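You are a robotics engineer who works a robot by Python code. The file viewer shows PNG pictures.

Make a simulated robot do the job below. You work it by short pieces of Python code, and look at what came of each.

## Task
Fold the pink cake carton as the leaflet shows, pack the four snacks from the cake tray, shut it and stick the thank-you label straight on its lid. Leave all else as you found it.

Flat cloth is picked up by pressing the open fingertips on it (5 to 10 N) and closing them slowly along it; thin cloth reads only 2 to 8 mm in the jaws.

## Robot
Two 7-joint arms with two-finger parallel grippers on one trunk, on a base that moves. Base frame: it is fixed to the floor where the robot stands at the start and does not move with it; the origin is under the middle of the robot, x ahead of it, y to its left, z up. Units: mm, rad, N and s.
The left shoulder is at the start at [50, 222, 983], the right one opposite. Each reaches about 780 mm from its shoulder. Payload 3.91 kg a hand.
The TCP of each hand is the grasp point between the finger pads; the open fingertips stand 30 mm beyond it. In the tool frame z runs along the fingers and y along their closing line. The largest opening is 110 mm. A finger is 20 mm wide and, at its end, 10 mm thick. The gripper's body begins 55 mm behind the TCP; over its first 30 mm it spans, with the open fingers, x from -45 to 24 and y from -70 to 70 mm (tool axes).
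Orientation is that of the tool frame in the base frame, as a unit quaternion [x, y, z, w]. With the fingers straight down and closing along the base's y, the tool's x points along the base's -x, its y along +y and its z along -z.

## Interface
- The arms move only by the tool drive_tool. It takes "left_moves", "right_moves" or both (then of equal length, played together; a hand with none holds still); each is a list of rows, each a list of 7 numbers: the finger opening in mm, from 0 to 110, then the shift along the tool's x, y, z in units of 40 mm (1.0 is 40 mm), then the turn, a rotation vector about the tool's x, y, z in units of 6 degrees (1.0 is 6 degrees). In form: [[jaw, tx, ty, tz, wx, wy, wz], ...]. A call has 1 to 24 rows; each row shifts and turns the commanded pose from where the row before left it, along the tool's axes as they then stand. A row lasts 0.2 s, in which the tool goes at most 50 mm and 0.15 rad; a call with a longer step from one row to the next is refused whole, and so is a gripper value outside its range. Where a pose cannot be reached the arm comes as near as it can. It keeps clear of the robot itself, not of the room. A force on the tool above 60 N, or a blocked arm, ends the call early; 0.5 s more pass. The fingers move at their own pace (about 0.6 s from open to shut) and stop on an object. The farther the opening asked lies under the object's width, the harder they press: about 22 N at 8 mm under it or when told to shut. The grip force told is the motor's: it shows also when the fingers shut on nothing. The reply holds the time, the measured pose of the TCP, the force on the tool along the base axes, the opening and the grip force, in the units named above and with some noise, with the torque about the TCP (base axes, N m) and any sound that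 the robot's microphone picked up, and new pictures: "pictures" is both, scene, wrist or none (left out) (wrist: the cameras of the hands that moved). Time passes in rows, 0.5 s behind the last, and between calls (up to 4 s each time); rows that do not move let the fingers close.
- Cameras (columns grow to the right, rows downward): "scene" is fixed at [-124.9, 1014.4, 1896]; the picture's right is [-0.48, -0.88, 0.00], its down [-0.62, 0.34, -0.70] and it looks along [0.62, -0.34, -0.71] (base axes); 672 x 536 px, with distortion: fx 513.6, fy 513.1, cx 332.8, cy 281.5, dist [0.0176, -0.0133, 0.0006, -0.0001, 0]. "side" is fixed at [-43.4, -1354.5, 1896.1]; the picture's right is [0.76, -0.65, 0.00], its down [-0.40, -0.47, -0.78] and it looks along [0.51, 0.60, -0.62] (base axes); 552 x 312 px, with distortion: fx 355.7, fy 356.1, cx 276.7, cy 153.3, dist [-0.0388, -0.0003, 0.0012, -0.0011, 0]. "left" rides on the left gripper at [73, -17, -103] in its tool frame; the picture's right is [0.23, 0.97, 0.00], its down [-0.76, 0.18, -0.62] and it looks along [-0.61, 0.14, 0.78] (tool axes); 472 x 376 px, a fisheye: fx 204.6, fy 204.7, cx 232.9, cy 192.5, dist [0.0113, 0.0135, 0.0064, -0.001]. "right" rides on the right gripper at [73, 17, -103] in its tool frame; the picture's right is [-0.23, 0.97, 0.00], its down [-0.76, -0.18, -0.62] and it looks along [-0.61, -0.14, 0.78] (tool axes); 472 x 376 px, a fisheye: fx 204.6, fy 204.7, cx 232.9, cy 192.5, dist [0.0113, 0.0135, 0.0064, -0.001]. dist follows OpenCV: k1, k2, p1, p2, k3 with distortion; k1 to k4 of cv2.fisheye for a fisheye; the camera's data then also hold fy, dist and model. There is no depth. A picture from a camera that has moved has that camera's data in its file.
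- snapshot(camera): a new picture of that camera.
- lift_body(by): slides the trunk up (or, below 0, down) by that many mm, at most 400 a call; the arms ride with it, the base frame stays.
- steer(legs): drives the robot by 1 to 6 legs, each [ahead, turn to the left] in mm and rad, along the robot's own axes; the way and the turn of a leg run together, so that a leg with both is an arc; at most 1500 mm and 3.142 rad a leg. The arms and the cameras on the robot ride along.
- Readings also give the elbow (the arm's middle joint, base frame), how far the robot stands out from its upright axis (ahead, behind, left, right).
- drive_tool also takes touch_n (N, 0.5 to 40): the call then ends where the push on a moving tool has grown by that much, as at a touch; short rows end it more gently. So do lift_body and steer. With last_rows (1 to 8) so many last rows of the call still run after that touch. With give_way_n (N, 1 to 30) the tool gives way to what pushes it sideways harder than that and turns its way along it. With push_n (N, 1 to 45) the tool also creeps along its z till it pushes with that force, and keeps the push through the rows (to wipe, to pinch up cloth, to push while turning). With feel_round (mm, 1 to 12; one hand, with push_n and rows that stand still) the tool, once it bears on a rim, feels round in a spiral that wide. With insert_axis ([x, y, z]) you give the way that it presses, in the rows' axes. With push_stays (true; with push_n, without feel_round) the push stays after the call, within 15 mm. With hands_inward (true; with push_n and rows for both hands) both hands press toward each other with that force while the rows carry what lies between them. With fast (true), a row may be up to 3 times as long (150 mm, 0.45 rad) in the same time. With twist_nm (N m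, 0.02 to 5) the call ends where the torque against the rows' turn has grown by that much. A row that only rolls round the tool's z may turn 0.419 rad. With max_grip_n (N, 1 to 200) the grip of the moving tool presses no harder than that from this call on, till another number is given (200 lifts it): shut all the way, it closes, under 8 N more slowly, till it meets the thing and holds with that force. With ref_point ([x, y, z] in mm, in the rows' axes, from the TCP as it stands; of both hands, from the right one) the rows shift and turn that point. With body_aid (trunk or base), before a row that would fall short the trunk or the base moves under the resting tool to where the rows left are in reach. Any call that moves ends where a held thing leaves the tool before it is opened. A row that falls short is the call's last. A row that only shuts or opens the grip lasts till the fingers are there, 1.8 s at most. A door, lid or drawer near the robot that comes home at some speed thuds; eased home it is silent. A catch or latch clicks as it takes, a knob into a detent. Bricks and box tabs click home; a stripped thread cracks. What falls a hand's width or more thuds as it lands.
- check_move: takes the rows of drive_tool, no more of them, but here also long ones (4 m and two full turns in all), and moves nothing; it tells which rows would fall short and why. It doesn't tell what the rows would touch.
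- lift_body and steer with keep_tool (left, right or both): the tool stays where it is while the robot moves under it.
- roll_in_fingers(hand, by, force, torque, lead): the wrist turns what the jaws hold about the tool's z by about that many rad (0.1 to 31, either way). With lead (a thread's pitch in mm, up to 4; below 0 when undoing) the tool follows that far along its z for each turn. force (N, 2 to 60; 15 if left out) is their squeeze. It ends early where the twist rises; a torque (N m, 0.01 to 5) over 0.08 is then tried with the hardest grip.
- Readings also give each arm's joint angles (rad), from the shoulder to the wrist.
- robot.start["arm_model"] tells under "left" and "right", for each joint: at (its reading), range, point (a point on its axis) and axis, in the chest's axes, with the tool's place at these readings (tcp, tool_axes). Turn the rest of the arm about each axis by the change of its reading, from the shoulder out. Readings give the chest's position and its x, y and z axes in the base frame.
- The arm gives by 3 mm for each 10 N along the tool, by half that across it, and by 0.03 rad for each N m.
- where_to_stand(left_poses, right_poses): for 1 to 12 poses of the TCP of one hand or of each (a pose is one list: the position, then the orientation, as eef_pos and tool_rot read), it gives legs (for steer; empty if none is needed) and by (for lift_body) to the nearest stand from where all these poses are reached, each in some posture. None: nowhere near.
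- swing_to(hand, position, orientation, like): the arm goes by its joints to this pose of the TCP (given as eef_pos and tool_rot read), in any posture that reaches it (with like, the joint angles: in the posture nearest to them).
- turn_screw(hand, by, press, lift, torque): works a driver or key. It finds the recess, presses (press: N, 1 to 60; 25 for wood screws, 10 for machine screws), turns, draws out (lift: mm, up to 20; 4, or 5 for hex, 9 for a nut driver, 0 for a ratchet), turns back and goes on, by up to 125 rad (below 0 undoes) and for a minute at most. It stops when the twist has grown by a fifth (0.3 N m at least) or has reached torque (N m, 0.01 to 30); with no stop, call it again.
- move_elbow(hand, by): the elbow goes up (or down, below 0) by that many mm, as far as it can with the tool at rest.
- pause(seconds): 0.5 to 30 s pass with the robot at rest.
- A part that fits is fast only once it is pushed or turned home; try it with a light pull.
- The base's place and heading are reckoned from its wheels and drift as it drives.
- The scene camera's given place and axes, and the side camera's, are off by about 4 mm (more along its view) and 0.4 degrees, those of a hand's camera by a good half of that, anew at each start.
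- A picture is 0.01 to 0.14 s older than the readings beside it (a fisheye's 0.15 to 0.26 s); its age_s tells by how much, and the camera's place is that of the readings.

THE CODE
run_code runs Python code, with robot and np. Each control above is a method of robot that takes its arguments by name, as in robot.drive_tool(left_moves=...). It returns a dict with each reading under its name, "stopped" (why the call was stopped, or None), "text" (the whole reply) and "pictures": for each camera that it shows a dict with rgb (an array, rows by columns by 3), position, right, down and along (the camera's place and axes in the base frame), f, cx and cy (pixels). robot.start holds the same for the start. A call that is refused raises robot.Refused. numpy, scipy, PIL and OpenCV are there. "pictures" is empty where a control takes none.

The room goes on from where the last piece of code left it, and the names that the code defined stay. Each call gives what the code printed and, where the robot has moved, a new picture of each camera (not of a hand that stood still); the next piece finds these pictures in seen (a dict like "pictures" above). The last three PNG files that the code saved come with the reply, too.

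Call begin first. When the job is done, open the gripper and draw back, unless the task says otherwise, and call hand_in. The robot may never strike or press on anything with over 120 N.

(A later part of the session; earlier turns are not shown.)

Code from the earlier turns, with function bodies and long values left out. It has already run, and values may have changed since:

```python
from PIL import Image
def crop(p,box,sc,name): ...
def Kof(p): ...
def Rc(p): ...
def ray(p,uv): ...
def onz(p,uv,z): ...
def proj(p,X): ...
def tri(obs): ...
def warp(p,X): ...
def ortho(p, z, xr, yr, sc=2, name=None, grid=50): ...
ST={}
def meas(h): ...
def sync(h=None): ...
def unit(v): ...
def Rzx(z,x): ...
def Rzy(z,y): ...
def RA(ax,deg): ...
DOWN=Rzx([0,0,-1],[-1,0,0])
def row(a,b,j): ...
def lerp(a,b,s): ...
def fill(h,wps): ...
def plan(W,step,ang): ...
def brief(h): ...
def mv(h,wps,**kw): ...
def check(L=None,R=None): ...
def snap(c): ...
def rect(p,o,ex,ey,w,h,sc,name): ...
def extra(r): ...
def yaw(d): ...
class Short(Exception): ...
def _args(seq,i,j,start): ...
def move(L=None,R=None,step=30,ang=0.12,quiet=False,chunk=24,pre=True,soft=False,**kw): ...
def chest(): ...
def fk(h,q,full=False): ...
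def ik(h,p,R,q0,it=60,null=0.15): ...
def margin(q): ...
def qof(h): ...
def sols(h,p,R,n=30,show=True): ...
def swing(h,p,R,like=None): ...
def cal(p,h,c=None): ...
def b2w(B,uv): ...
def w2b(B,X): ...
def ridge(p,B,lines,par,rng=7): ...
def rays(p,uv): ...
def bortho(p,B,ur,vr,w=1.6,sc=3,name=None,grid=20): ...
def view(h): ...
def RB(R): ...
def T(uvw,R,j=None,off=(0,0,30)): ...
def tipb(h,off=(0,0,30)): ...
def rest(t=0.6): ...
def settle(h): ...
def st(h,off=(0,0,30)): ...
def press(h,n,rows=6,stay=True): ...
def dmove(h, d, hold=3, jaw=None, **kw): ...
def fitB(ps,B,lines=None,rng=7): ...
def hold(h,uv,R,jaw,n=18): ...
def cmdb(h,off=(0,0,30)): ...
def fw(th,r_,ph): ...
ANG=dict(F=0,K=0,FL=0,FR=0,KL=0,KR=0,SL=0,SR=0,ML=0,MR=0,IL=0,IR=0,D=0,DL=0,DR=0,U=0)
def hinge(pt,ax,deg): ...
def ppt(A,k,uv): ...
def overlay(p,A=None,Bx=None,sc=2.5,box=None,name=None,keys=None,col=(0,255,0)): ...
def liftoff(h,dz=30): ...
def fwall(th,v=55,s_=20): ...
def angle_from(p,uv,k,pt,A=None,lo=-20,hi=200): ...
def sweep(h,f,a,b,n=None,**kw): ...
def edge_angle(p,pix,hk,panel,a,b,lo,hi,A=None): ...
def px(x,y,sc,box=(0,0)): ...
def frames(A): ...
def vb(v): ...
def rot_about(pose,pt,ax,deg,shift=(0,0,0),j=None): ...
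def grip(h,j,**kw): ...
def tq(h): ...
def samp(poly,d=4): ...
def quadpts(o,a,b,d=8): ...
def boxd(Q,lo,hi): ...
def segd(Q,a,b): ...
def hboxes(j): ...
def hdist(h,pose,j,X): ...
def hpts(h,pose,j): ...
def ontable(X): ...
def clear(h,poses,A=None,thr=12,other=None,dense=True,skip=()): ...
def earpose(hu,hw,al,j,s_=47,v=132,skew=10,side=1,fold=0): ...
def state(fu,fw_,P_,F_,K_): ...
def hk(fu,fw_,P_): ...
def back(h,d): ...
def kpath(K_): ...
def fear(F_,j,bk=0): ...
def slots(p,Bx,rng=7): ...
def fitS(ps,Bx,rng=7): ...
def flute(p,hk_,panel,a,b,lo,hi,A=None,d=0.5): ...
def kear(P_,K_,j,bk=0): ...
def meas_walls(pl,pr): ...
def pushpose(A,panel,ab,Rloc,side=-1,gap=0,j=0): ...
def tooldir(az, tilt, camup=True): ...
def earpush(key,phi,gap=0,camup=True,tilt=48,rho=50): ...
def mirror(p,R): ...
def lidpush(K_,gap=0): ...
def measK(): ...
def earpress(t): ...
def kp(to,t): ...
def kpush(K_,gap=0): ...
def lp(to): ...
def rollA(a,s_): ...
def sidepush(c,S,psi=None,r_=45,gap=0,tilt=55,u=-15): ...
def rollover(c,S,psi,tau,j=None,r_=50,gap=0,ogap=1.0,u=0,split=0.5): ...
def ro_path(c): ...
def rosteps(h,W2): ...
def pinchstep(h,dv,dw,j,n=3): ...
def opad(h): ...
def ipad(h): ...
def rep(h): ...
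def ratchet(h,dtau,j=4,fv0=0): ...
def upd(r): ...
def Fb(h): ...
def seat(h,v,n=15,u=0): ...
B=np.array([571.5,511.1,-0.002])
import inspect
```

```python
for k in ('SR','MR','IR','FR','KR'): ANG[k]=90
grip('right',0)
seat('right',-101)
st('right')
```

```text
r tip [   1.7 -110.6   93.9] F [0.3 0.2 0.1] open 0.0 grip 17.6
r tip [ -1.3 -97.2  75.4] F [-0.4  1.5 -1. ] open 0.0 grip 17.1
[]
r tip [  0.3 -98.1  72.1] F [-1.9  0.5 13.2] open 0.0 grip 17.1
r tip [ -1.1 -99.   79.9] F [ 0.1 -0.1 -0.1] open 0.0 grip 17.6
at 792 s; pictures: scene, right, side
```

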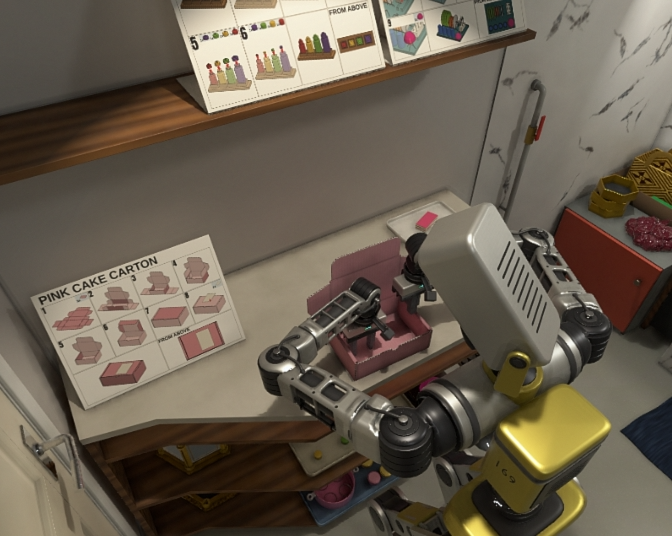

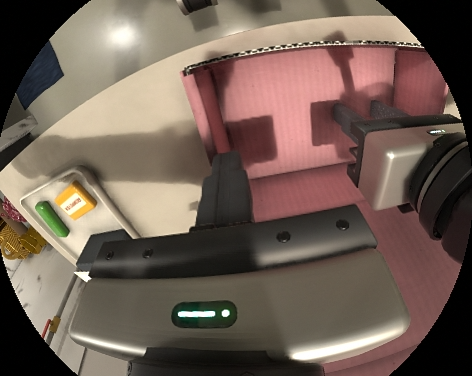

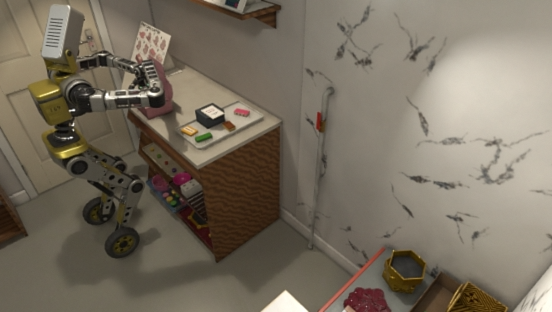

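```python
HEARD=[]
def upd(r):
    for k in ('left_mean force','right_mean force'): ST.pop(k,None)
    ST.update({k:v for k,v in r.items() if k!='pictures'})
    for l in r.get('text','').split('\n'):
        if 'heard' in l: HEARD.append((r.get('time'),l)); print('   ** ',r.get('time'),l)
    return r
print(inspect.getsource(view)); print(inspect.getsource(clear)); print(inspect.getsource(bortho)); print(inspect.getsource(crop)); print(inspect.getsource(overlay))
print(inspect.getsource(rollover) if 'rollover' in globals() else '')
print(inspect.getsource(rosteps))
```

```text
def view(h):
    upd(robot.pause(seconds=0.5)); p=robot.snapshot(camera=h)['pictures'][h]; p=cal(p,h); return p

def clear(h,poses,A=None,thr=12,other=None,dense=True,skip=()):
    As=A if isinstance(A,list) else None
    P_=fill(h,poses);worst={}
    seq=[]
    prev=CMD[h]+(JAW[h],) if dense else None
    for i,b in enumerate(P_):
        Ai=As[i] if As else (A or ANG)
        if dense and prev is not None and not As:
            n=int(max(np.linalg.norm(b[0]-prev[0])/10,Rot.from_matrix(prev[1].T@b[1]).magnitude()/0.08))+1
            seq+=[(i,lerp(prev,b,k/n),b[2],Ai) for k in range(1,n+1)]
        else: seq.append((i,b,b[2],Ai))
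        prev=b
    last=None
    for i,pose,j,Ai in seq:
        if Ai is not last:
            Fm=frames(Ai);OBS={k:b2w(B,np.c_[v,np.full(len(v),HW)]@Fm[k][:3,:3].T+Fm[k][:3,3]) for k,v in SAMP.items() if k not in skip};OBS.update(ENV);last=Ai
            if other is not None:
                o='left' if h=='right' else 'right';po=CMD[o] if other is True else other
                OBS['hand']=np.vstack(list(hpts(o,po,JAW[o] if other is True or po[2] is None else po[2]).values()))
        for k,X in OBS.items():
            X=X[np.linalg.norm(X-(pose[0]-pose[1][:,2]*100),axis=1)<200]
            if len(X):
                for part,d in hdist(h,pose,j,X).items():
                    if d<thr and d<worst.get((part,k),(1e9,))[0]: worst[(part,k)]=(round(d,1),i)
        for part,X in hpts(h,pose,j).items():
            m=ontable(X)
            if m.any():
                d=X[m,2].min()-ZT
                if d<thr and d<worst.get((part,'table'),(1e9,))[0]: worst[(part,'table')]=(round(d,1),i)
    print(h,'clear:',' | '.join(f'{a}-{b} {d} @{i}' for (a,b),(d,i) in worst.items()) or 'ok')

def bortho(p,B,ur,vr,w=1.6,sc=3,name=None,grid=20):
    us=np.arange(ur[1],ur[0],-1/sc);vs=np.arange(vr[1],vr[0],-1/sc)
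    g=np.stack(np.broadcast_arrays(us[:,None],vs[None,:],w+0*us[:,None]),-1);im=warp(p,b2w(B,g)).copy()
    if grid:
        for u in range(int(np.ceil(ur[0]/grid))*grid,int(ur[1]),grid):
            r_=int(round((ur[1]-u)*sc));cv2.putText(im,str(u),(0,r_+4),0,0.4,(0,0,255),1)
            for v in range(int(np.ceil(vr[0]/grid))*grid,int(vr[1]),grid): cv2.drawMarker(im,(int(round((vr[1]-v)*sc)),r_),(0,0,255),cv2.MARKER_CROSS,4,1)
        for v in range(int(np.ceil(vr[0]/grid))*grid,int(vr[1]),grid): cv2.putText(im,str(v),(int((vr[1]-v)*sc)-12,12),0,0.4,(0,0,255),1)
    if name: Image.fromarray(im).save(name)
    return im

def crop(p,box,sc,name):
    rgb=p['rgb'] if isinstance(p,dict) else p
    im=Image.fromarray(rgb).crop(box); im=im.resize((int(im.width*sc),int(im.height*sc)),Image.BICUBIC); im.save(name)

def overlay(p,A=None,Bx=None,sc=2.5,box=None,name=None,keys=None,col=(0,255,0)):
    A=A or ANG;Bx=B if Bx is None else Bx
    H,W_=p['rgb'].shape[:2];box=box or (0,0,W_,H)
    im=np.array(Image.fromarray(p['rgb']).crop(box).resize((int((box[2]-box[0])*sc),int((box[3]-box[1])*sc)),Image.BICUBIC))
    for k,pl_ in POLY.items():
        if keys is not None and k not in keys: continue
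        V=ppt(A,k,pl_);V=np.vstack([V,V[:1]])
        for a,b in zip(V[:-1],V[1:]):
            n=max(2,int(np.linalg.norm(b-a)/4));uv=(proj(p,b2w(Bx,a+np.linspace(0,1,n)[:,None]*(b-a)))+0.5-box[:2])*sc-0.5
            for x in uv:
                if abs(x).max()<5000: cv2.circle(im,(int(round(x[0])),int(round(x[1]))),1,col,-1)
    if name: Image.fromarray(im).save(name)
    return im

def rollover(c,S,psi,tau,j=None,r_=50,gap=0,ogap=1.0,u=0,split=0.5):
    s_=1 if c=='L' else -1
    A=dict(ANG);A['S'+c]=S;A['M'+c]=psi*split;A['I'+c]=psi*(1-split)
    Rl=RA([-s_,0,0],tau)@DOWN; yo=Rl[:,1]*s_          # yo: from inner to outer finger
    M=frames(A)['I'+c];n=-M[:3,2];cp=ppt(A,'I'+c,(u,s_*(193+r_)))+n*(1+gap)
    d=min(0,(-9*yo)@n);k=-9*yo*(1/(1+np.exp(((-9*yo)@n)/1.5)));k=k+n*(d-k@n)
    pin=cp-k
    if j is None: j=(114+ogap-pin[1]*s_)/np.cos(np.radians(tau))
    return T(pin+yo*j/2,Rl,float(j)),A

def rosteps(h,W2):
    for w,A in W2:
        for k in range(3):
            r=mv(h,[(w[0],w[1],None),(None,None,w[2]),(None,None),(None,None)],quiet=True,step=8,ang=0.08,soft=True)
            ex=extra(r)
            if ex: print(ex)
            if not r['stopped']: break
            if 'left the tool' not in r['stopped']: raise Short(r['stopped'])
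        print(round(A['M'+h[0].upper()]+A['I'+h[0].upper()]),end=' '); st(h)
at 792 s; pictures: none, as the robot has not moved
```

```python
liftoff('left',100)
print(tipb('left'),tipb('right'))
wl=[T([-10,50,130],DOWN,30),T([-30,230,130],DOWN,30)]
clear('left',wl,other=True)
mv('left',wl,quiet=True)
wr=[T([0,-98,100],DOWN,0),T([15,17,100],DOWN,0),T([15,17,25],DOWN,0)]
clear('right',wr,other=True)
mv('right',wr,quiet=True)
p1=view('right'); crop(p1,(0,0,472,260),3,'a.png')
```

```text
[-0.1 49.4 93.5] [ -0.3 -98.2  81.1]
left clear: ok
right clear: f--MR 11.6 @0 | f--IR 11.6 @0 | wrist-U 9.5 @2
at 801 s; pictures: scene, right, left, side, a.png
```

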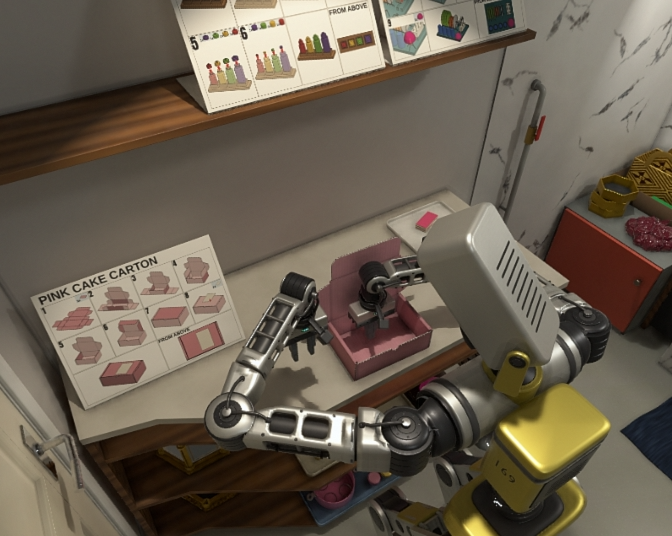

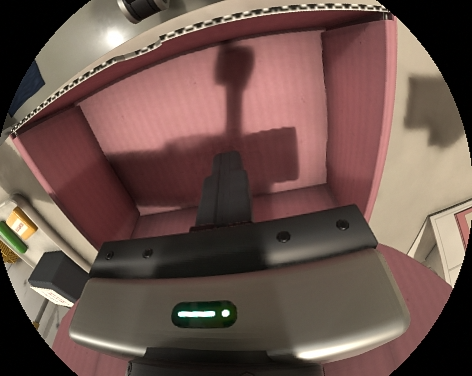

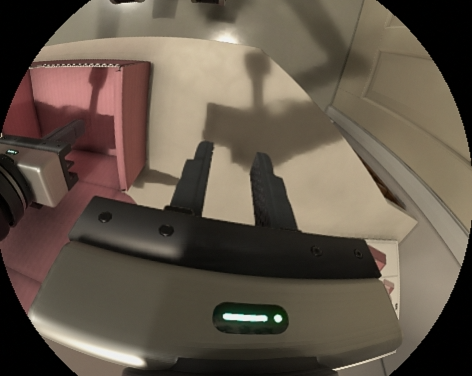

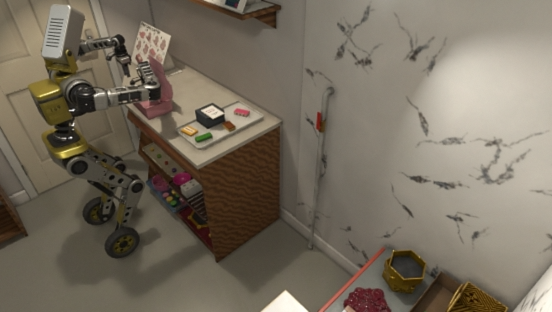

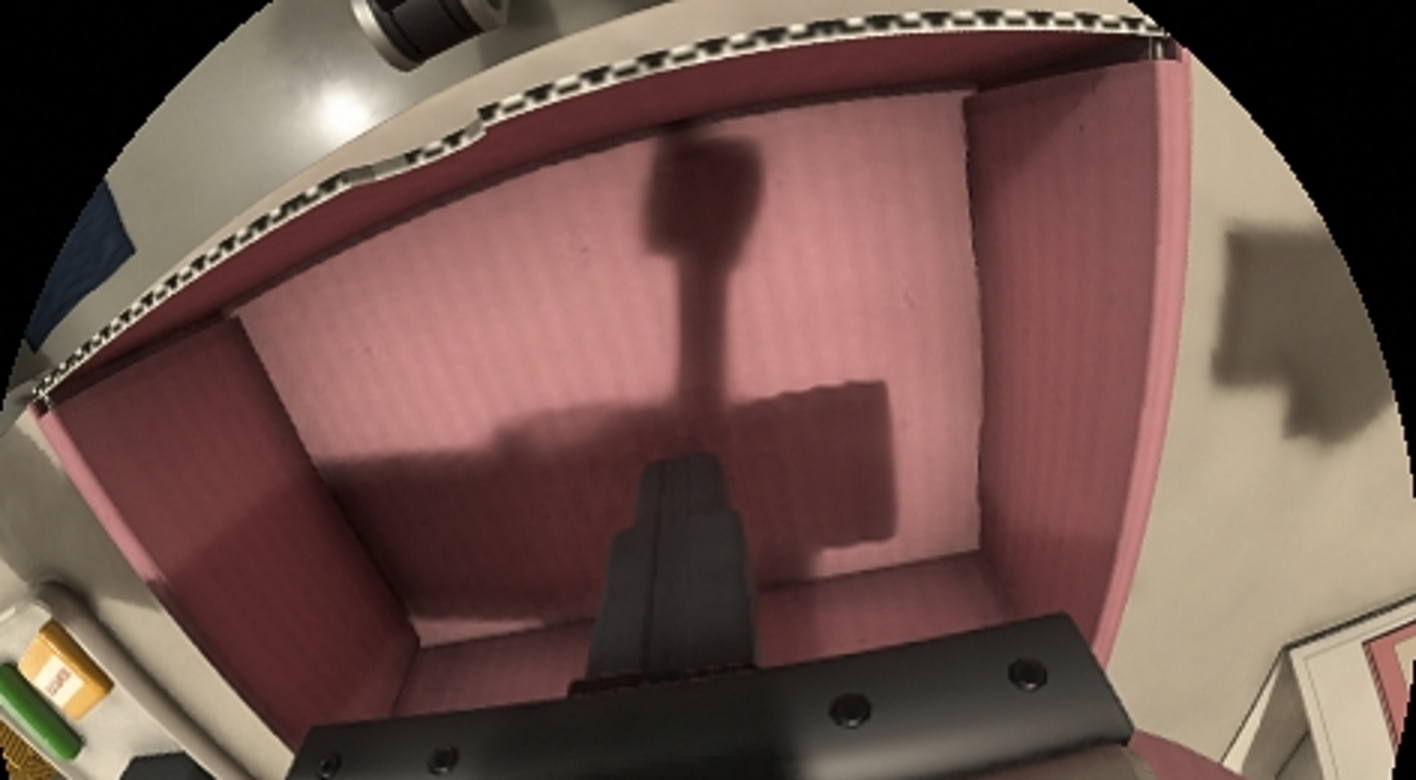

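```python
bortho(p1,B,(-90,90),(-130,130),w=2.0,sc=5,name='a.png',grid=10)
bortho(p1,B,(-90,90),(-130,130),w=77,sc=5,name='b.png',grid=10)
overlay(p1,sc=3,box=(0,0,472,260),name='c.png',keys=['F','IL','IR','K'])
```

```text
at 801 s; pictures: a.png, b.png, c.png
```

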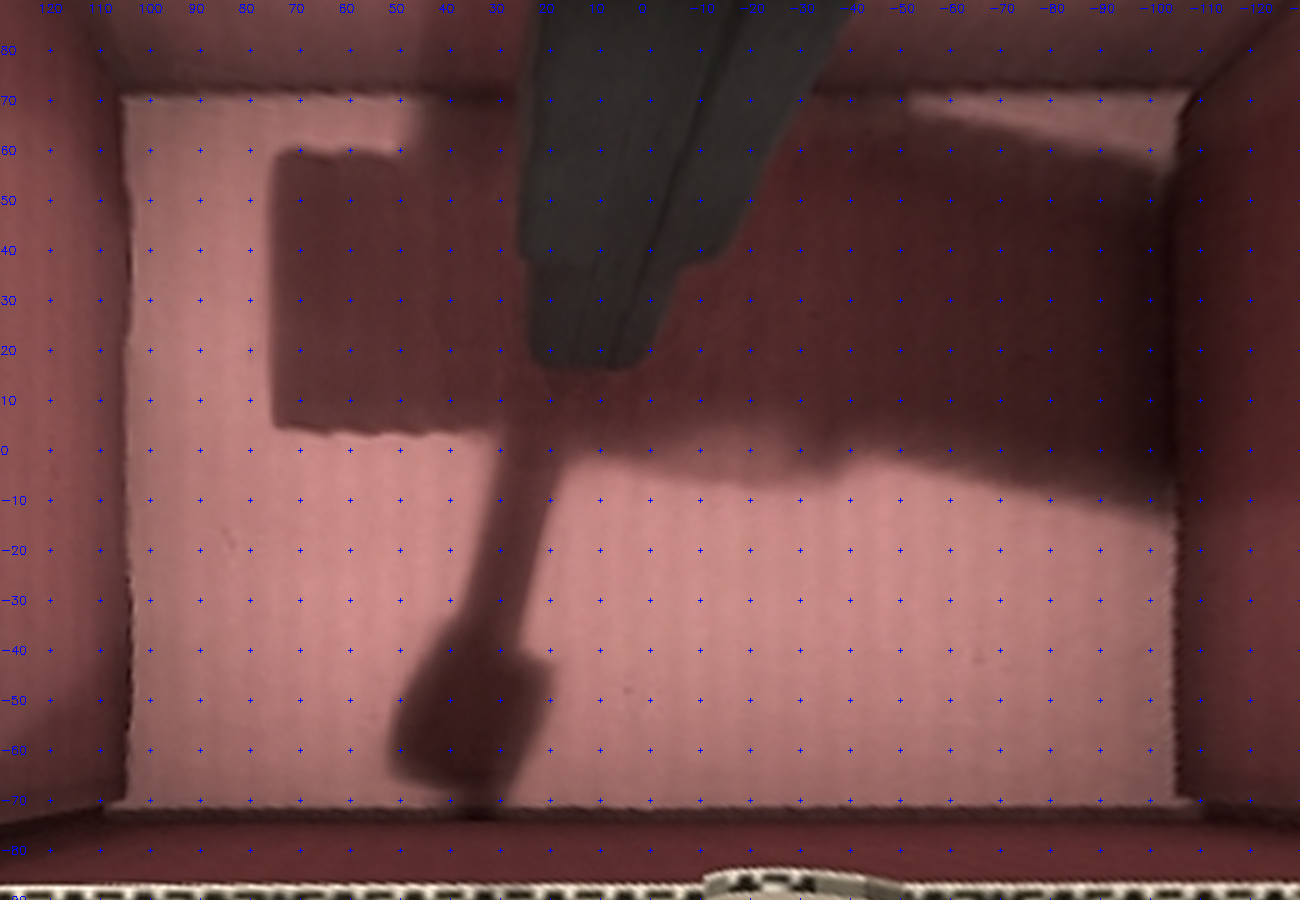

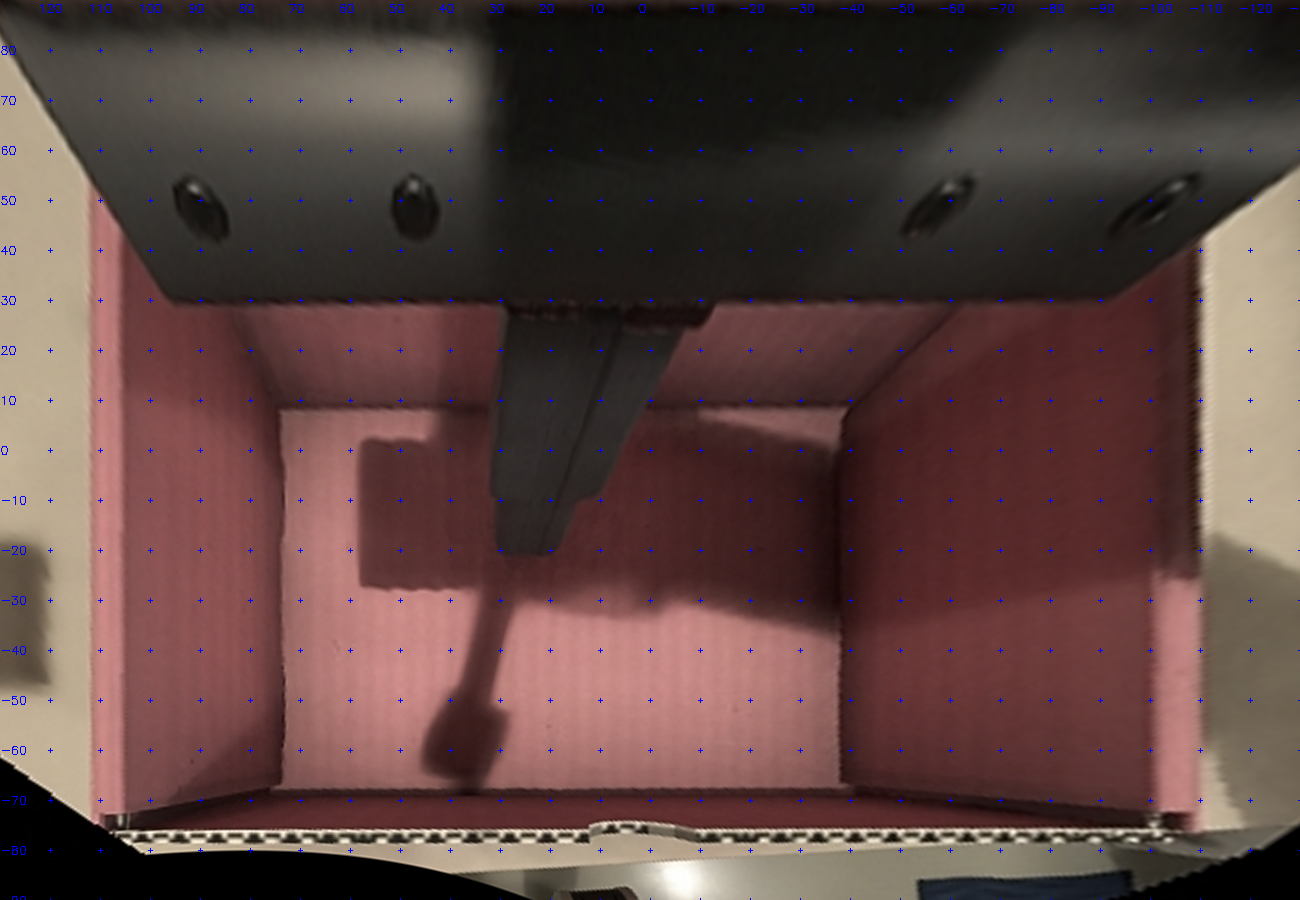

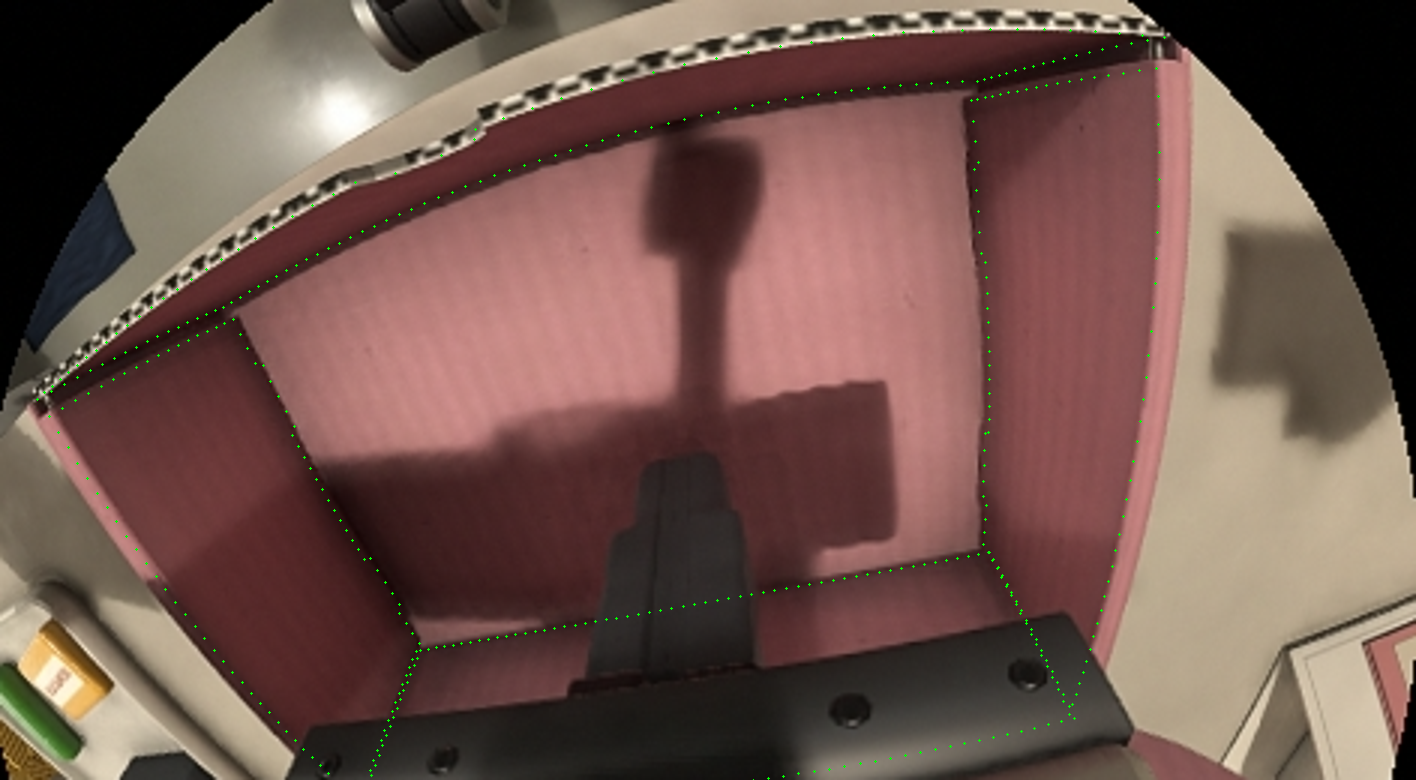

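```python
mv('right',[T([0,-50,30],DOWN,40)],quiet=True)
hold('right',(0,-50),DOWN,40,n=12)
wl=[T([0,110.5,130],DOWN,30),T([0,110.5,90],DOWN,30)]
clear('left',wl+[T([0,110.5,10],DOWN,30)],other=True)
mv('left',wl,quiet=True); rest(0.5); sync('left')
mv('left',[T([0,110.5,10],DOWN,30)],step=10,quiet=True); rest(0.5); st('left')
```

```text
[]
r tip [ -0.2 -48.9   2.6] F [-1.3 -2.3 11.3] open 39.4 grip 0.1
left clear: f--ML 11.5 @2 | f--IL 11.5 @2 | f--base 9.0 @2 | f+-table 10.0 @2 | f--table 10.0 @2
l tip [  0.1 107.8   9.9] F [ 0.2 -0.2 -0.1] open 30.4 grip 0.0
at 811 s; pictures: scene, right, left, side
```

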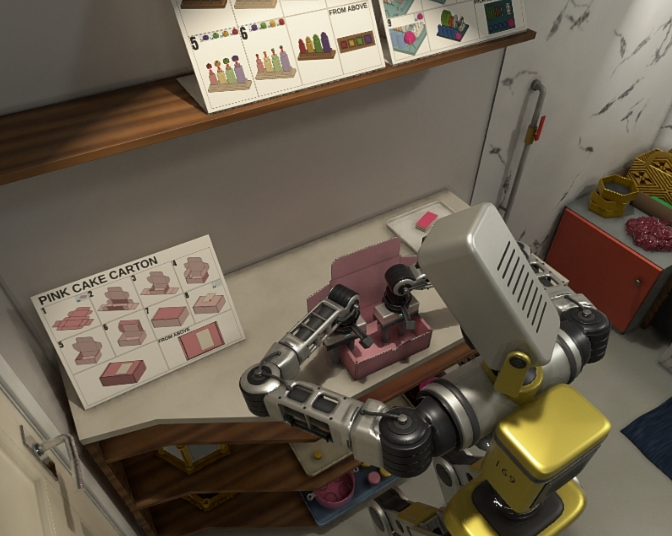

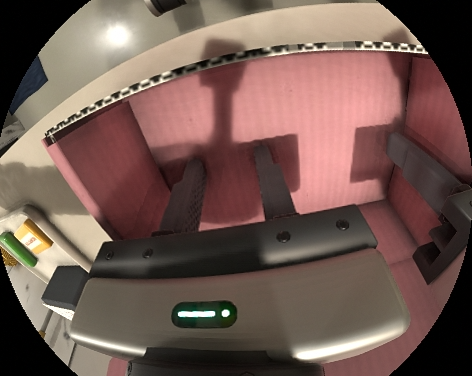

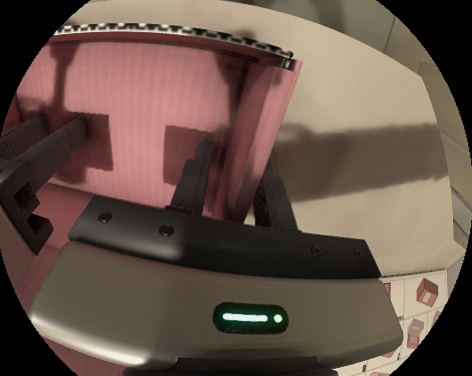

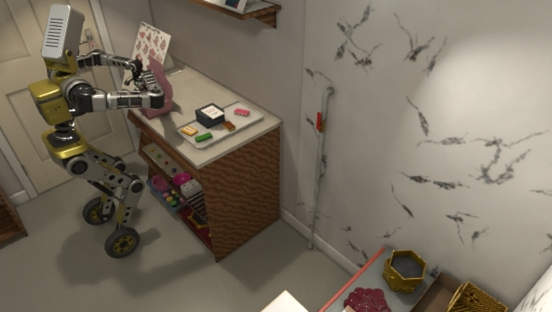

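```python
sync('left')
pinchstep('left',110.3-tipb('left')[1],0,16)
pinchstep('left',0,0,0,n=5)
ratchet('left',0,0)
pinchstep('left',0,0,16)
pinchstep('left',0,0,30)
print(HEARD)
```

```text
l tip [ -0.1 109.9  10.1] F [-0.4  0.3 -0.4] open 15.9 grip 0.0
l tip [ -0.3 110.   10. ] F [1.1 0.  1.1] open 9.0 grip 21.7
in [ -0.3 105.5  10. ] out [ -0.3 114.5  10. ] F [2.1 0.  1.3] tq 0.04 open 9.0 grip 22.0
l tip [ -0.2 110.1   9.7] F [0.5 0.1 0.4] open 15.9 grip 0.1
l tip [  0.1 109.5  10.2] F [ 0.3  0.1 -0.2] open 29.9 grip 0.1
[]
at 818 s; pictures: scene, side
```

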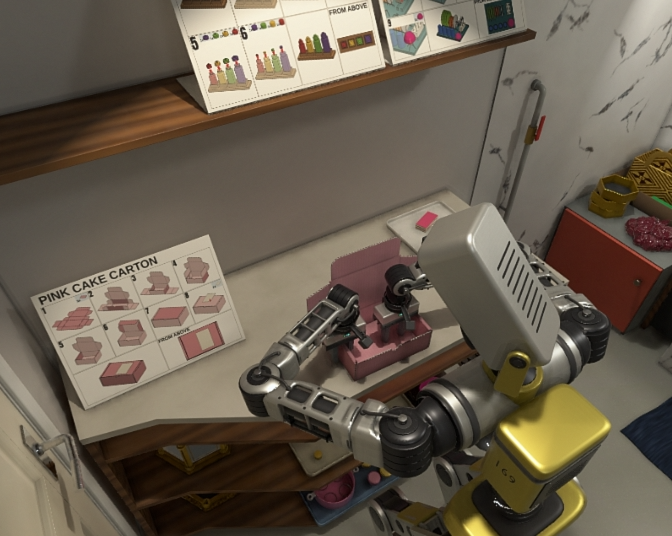

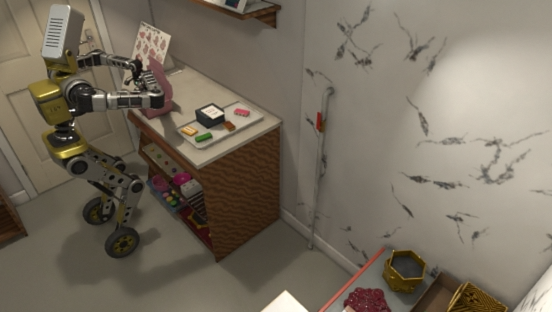

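```python
mv('left',[T([0,110.5,130],DOWN,30),T([-20,230,130],DOWN,30)],quiet=True)
liftoff('right',20)
mv('right',[T([12,-45,12],DOWN,0)],quiet=True); pL=view('right')
mv('right',[T([0,-45,130],DOWN,0),T([-20,-230,130],DOWN,0)],quiet=True)
mv('left',[T([0,45,130],DOWN,0),T([12,45,12],DOWN,0)],quiet=True); pR=view('left')
def wallview(p,s_,v=105.5,sc=8):
    us=np.arange(-80,80,1/sc); ws=np.arange(30,-15,-1/sc)
    g=np.stack(np.broadcast_arrays(us[None,:],s_*v+0*ws[:,None],ws[:,None]),-1)
    im=warp(p,b2w(B,g)).astype(float); im=np.clip((im/np.percentile(im,99))**0.7*255,0,255).astype(np.uint8)
    return im
Image.fromarray(np.vstack([wallview(pL,1),wallview(pR,-1)])).save('a.png')
```

```text
at 830 s; pictures: scene, right, left, side, a.png
```

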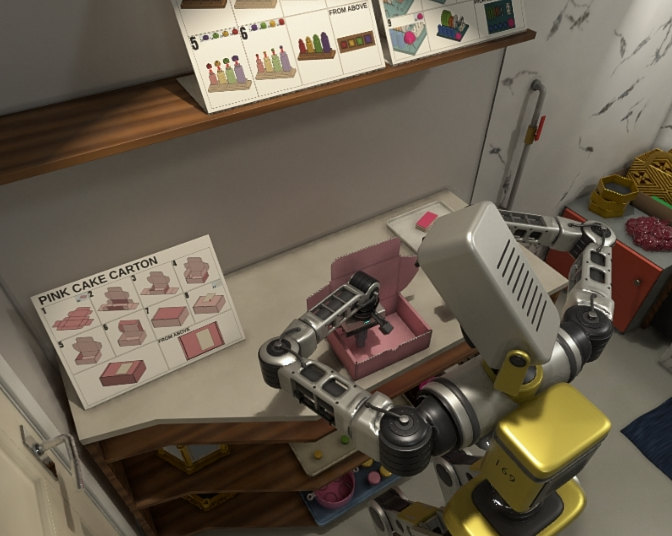

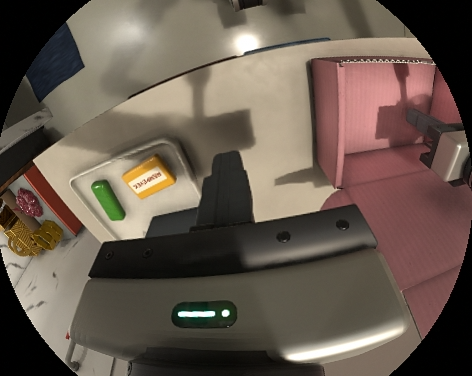

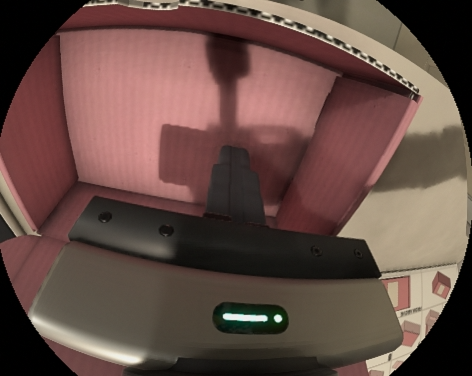

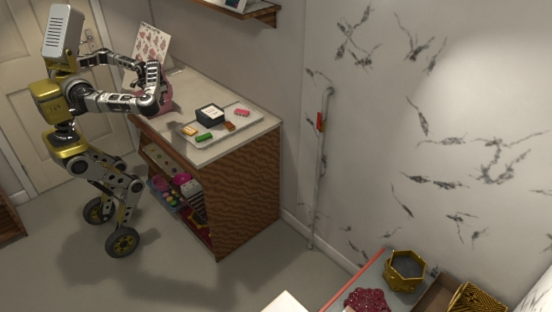

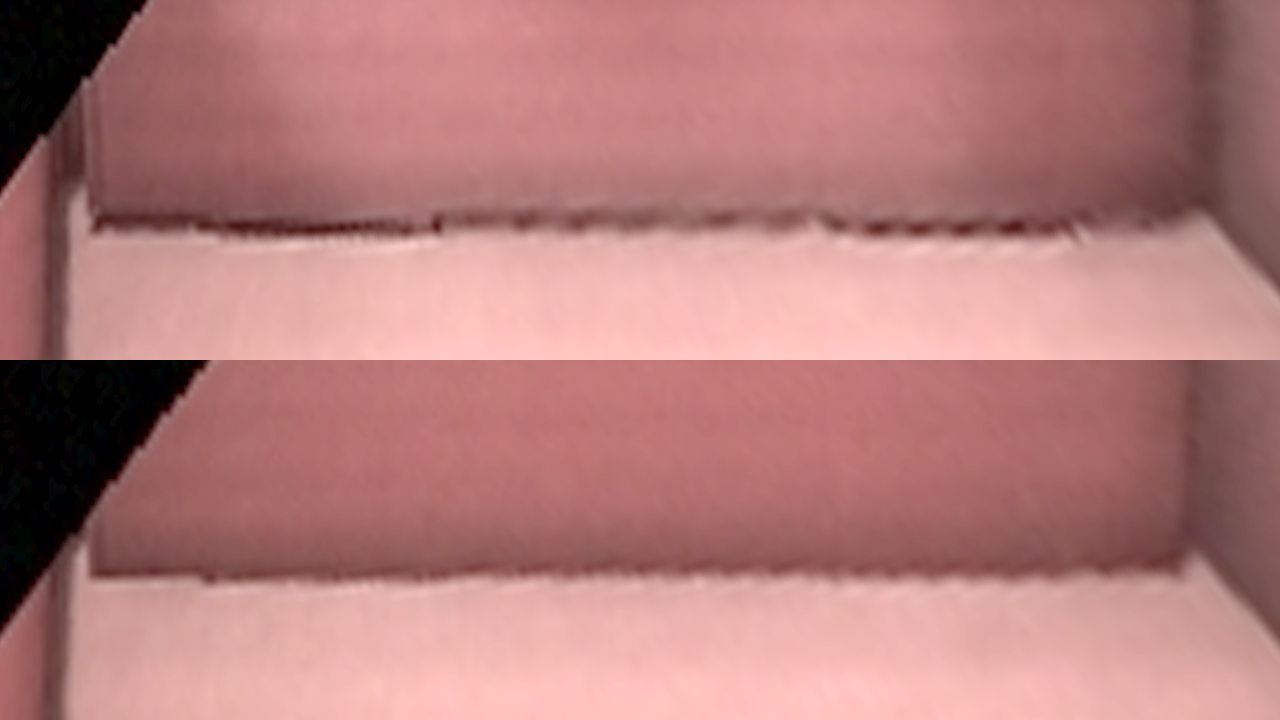

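```python
def goto_exact(h,w,n=2,step=20,**kw):
    mv(h,[w],quiet=True,step=step,**kw); rest(0.5)
    for _ in range(n):
        p,R=meas(h); e=w[0]-p
        if np.linalg.norm(e)<0.6: break
        sync(h); mv(h,[w],quiet=True,step=step,pre=False); rest(0.5)
    sync(h)
def feel(h,u,v,w0=83,R=DOWN,n=4):
    goto_exact(h,T([u,v,w0],R,0))
    r=upd(robot.drive_tool(**{h+'_moves':[[0,0,0,0,0,0,0]]*8},push_n=n)); sync(h)
    t=tipb(h);F=Fb(h)
    dmove(h,[0,0,10],hold=0); rest(0.5); sync(h)
    return t,F
mv('left',[T([0,45,95],DOWN,0),T([0,100,95],DOWN,0)],quiet=True)
for v in (100,118,-118,-100):
    mv('left',[T([0,v,90],DOWN,0)],quiet=True)
    print(v,*feel('left',0,v,80))
```

```text
100 [ 0.9 99.4 78. ] [-0.2  0.5  2.9]
118 [  0.2 117.1  77.3] [-0.   0.5  3.2]
-118 [  -1.  -117.6   75.9] [ 0.1 -0.1  2.1]
-100 [  -0.8 -100.3   75.6] [-0.3  0.4  2.4]
at 859 s; pictures: scene, left, side
```

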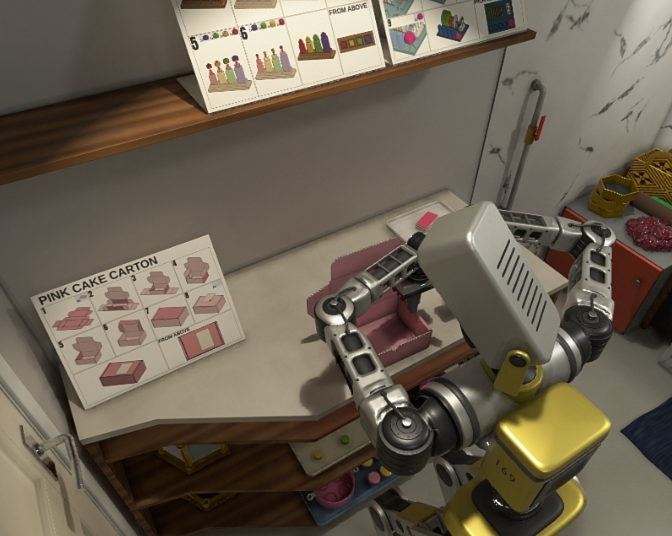

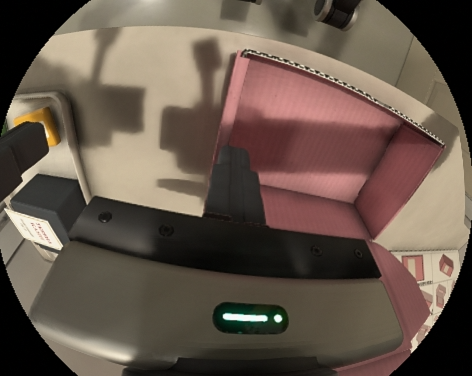

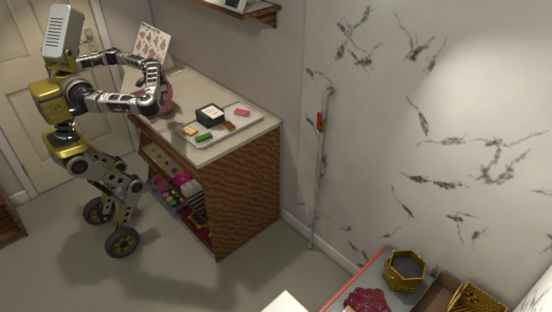

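```python
for v in (-80,80):
    mv('left',[T([0,tipb('left')[1],95],DOWN,0),T([0,v*0.6,95],DOWN,0),T([0,v*0.6,12],DOWN,0)],quiet=True)
    print(v,*feel('left',0,v*0.6,5))
mv('left',[T([0,48,95],DOWN,0)],quiet=True)
for u in (-45,25):
  for v in (100,):
    mv('left',[T([u,v,90],DOWN,0)],quiet=True)
    print(u,v,*feel('left',u,v,80))
```

```text
-80 [ -0.1 -46.4   2. ] [-0.4  0.8  3.6]
80 [-0.2 47.4  3.6] [ 0.9 -0.3  3.1]
-45 100 [-45.5 100.6  77.5] [ 0.2 -0.1  3.1]
25 100 [ 23.6 100.8  77. ] [-0.4  0.2  3. ]
at 891 s; pictures: scene, left, side
```

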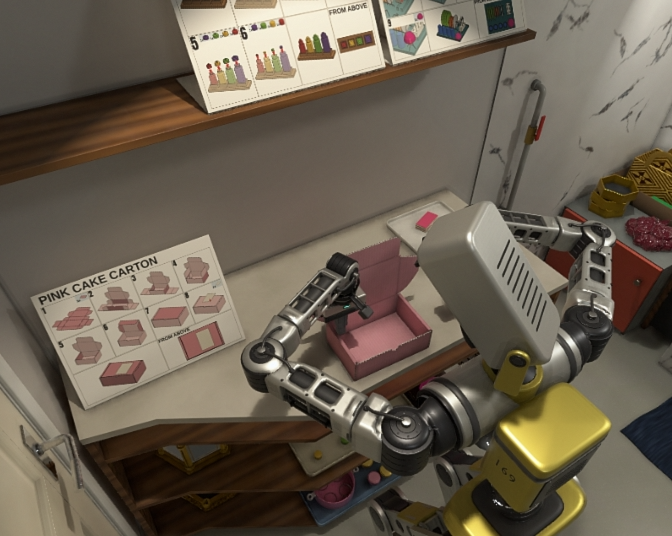

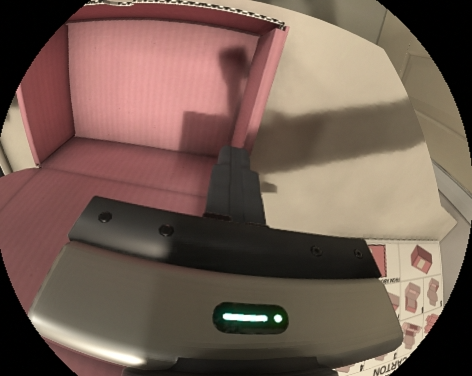

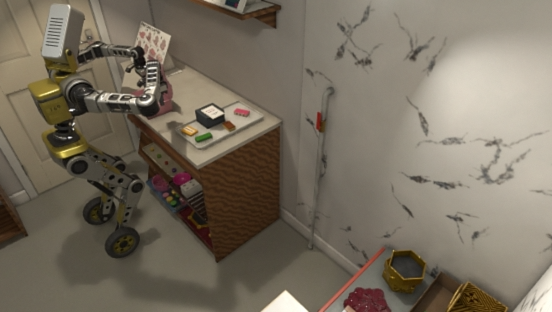

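```python
def feel(h,u,v,w0=83,R=DOWN,n=4,rows=8):
    mv(h,[T([u,v,w0],R,0)],quiet=True); rest(0.5); sync(h)
    r=upd(robot.drive_tool(**{h+'_moves':[[0,0,0,0,0,0,0]]*rows},push_n=n,push_stays=True))
    ts=[];Fs=[]
    for k in range(3):
        rest(0.5); ts.append(tipb(h));Fs.append(Fb(h))
    sync(h); dmove(h,[0,0,10],hold=0); rest(0.5); sync(h)
    return np.mean(ts,0).round(1),np.array(ts)[:,2].round(1),np.mean(Fs,0).round(1)
def hop(h,u,v,w,R=DOWN,top=95):
    t=tipb(h); mv(h,[T([t[0],t[1],max(top,t[2])],R,0),T([u,v,top],R,0),T([u,v,w],R,0)],quiet=True)
mv('right',[T([-20,-330,130],DOWN,0)],quiet=True)
for (u,v,w) in [(0,150,4),(0,108,81),(0,48,6),(0,-48,6),(0,-108,80),(0,-150,4)]:
    hop('left',u,v,w+6); print(v,*feel('left',u,v,w))
```

```text
150 [ -1.7 148.3   0. ] [0. 0. 0.] [-0.7  0.9  4.5]
108 [ -1.  106.7  77.4] [77.4 77.4 77.4] [-0.3  0.4  4. ]
48 [-0.  50.2  3.5] [3.5 3.5 3.5] [-0.3  0.9  4.6]
-48 [  0.2 -47.4   2.5] [2.5 2.5 2.5] [-0.4  0.5  4.3]
-108 [  -1.  -108.    75.8] [75.8 75.8 75.8] [-0.   0.4  4.1]
-150 [   0.2 -149.4   -0.7] [-0.7 -0.7 -0.7] [-0.1  0.4  4. ]
at 937 s; pictures: scene, right, left, side
```

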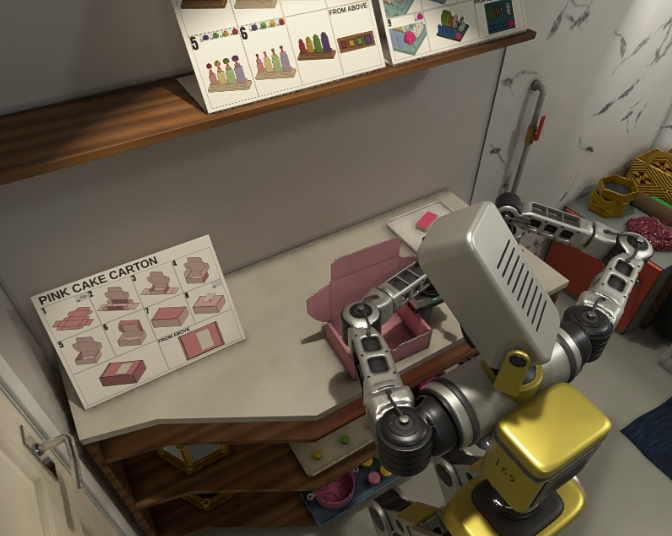

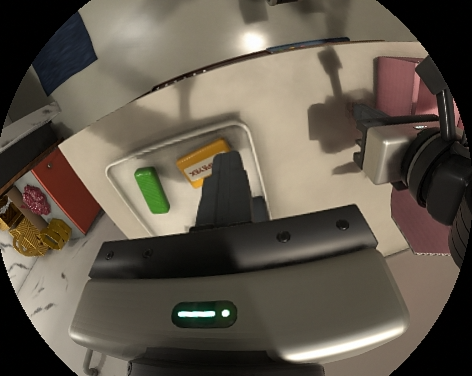

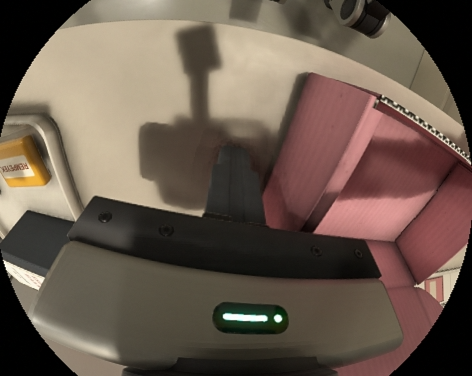

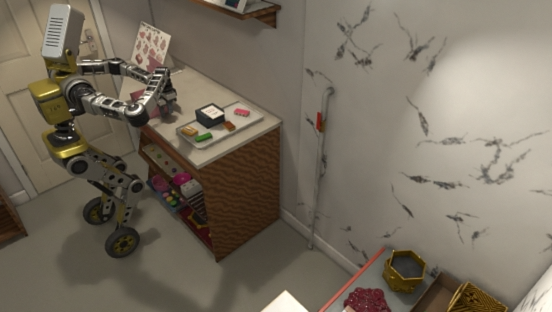

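```python
hop('left',0,50,25)
grip('left',40)
hold('left',(0,50),DOWN,40,n=12)
wl=[T([0,-110.5,130],DOWN,30),T([0,-110.5,90],DOWN,30)]
clear('right',wl+[T([0,-110.5,10],DOWN,30)],other=True)
mv('right',wl,quiet=True); rest(0.5); sync('right')
mv('right',[T([0,-110.5,10],DOWN,30)],step=10,quiet=True); rest(0.5); sync('right'); st('right')
pinchstep('right',110.3+tipb('right')[1],0,16)
pinchstep('right',0,0,0,n=5)
ratchet('right',0,0)
pinchstep('right',0,0,16)
pinchstep('right',0,0,30)
print(HEARD)
```

```text
l tip [-0.8 48.1 24.9] F [0.2 0.1 0.1] open 40.3 grip 0.1
[]
l tip [ 0.7 52.   2. ] F [-0.8  1.3 11.1] open 40.2 grip 0.0
right clear: f+-MR 11.5 @2 | f+-IR 11.5 @2 | f+-base 9.0 @2 | f+-table 10.0 @2 | f--table 10.0 @2
r tip [   0.7 -110.8    8.6] F [0.  0.3 0.2] open 29.9 grip 0.1
r tip [   0.3 -110.8    7.6] F [-0.  -0.1  0.1] open 16.3 grip 0.0
r tip [  -0.2 -110.4    7.7] F [ 0.1  1.8 -0.1] open 9.0 grip 21.9
in [  -0.2 -105.9    7.7] out [  -0.2 -114.9    7.7] F [-1.7  2.2  1.3] tq -0.04 open 9.0 grip 22.2
r tip [   0.5 -110.5    7.3] F [-0.4  0.6  0.3] open 15.8 grip 0.1
r tip [   0.1 -110.6    7.8] F [ 0.  -0.   0.1] open 30.2 grip 0.1
[]
at 958 s; pictures: scene, right, left, side
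```

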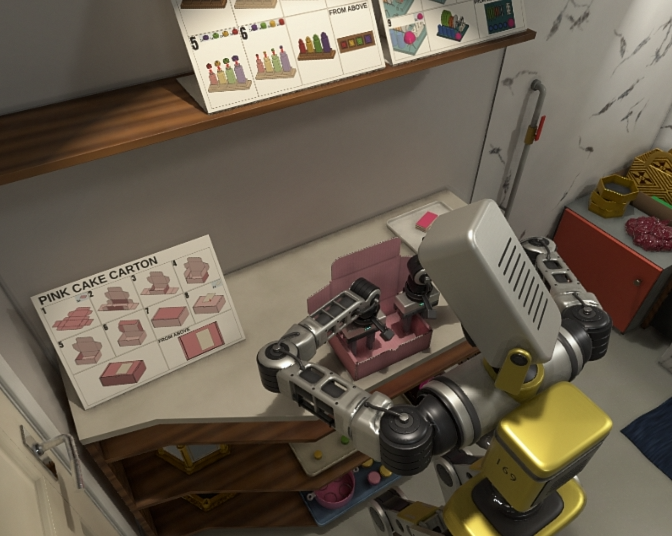

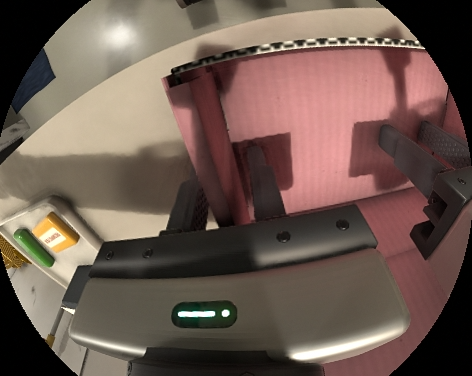

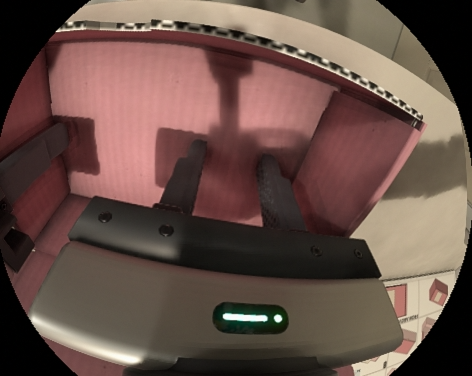

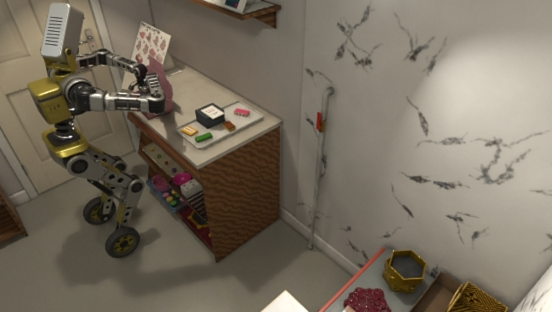

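```python
liftoff('left',95)
def gauge(h):
    out=[]
    for j in (12,11,10,9,8,6,3):
        for k in range(3):
            r=mv(h,[(None,None,j)]*4,quiet=True,soft=True,pre=False)
            if not r['stopped']: break
        rest(0.5); out.append((j,round(ST[h+'_opening'],2),round(ST[h+'_grip force'],1) if h+'_grip force' in ST else [round(v,1) for k,v in ST.items() if k.startswith(h) and 'grip' in k]))
    print(h,out)
    pinchstep(h,0,0,16);pinchstep(h,0,0,30)
mv('left',[T([0,110.5,95],DOWN,30)],quiet=True)
gauge('right')
t=tipb('right'); mv('right',[T([0,t[1],95],DOWN,30)],quiet=True,step=10)
rest(0.5); sync('left')
mv('left',[T([0,110.5,8],DOWN,30)],step=10,quiet=True); rest(0.5); sync('left'); st('left')
pinchstep('left',110.1-tipb('left')[1],8-tipb('left')[2],16)
gauge('left')
```

```text
right [(12, 11.9, [0.1]), (11, 11.1, [0.0]), (10, 10.3, [0.0]), (9, 10.3, [0.0]), (8, 9.4, [13.5]), (6, 9.4, [13.4]), (3, 9.4, [15.2])]
r tip [  -0.4 -110.7    8.5] F [ 0.1  0.  -0.1] open 16.4 grip 0.0
r tip [  -0.4 -110.7    8.5] F [-0.  -0.1 -0.1] open 30.3 grip 0.1
l tip [ -2.7 108.7   9.3] F [-0.1 -0.1 -0.1] open 29.9 grip 0.1
l tip [ -0.7 110.5   8.6] F [0.5 0.3 0. ] open 16.2 grip 0.0
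left [(12, 12.0, [0.4]), (11, 11.2, [0.4]), (10, 9.4, [0.8]), (9, 9.3, [2.3]), (8, 9.3, [4.3]), (6, 9.3, [8.6]), (3, 9.2, [22.1])]
l tip [ -0.7 110.4   8.6] F [ 0.1  0.1 -0.1] open 16.2 grip 0.0
l tip [ -0.7 110.5   8.6] F [-0.1  0.  -0.1] open 30.0 grip 0.1
at 996 s; pictures: scene, right, left, side
```

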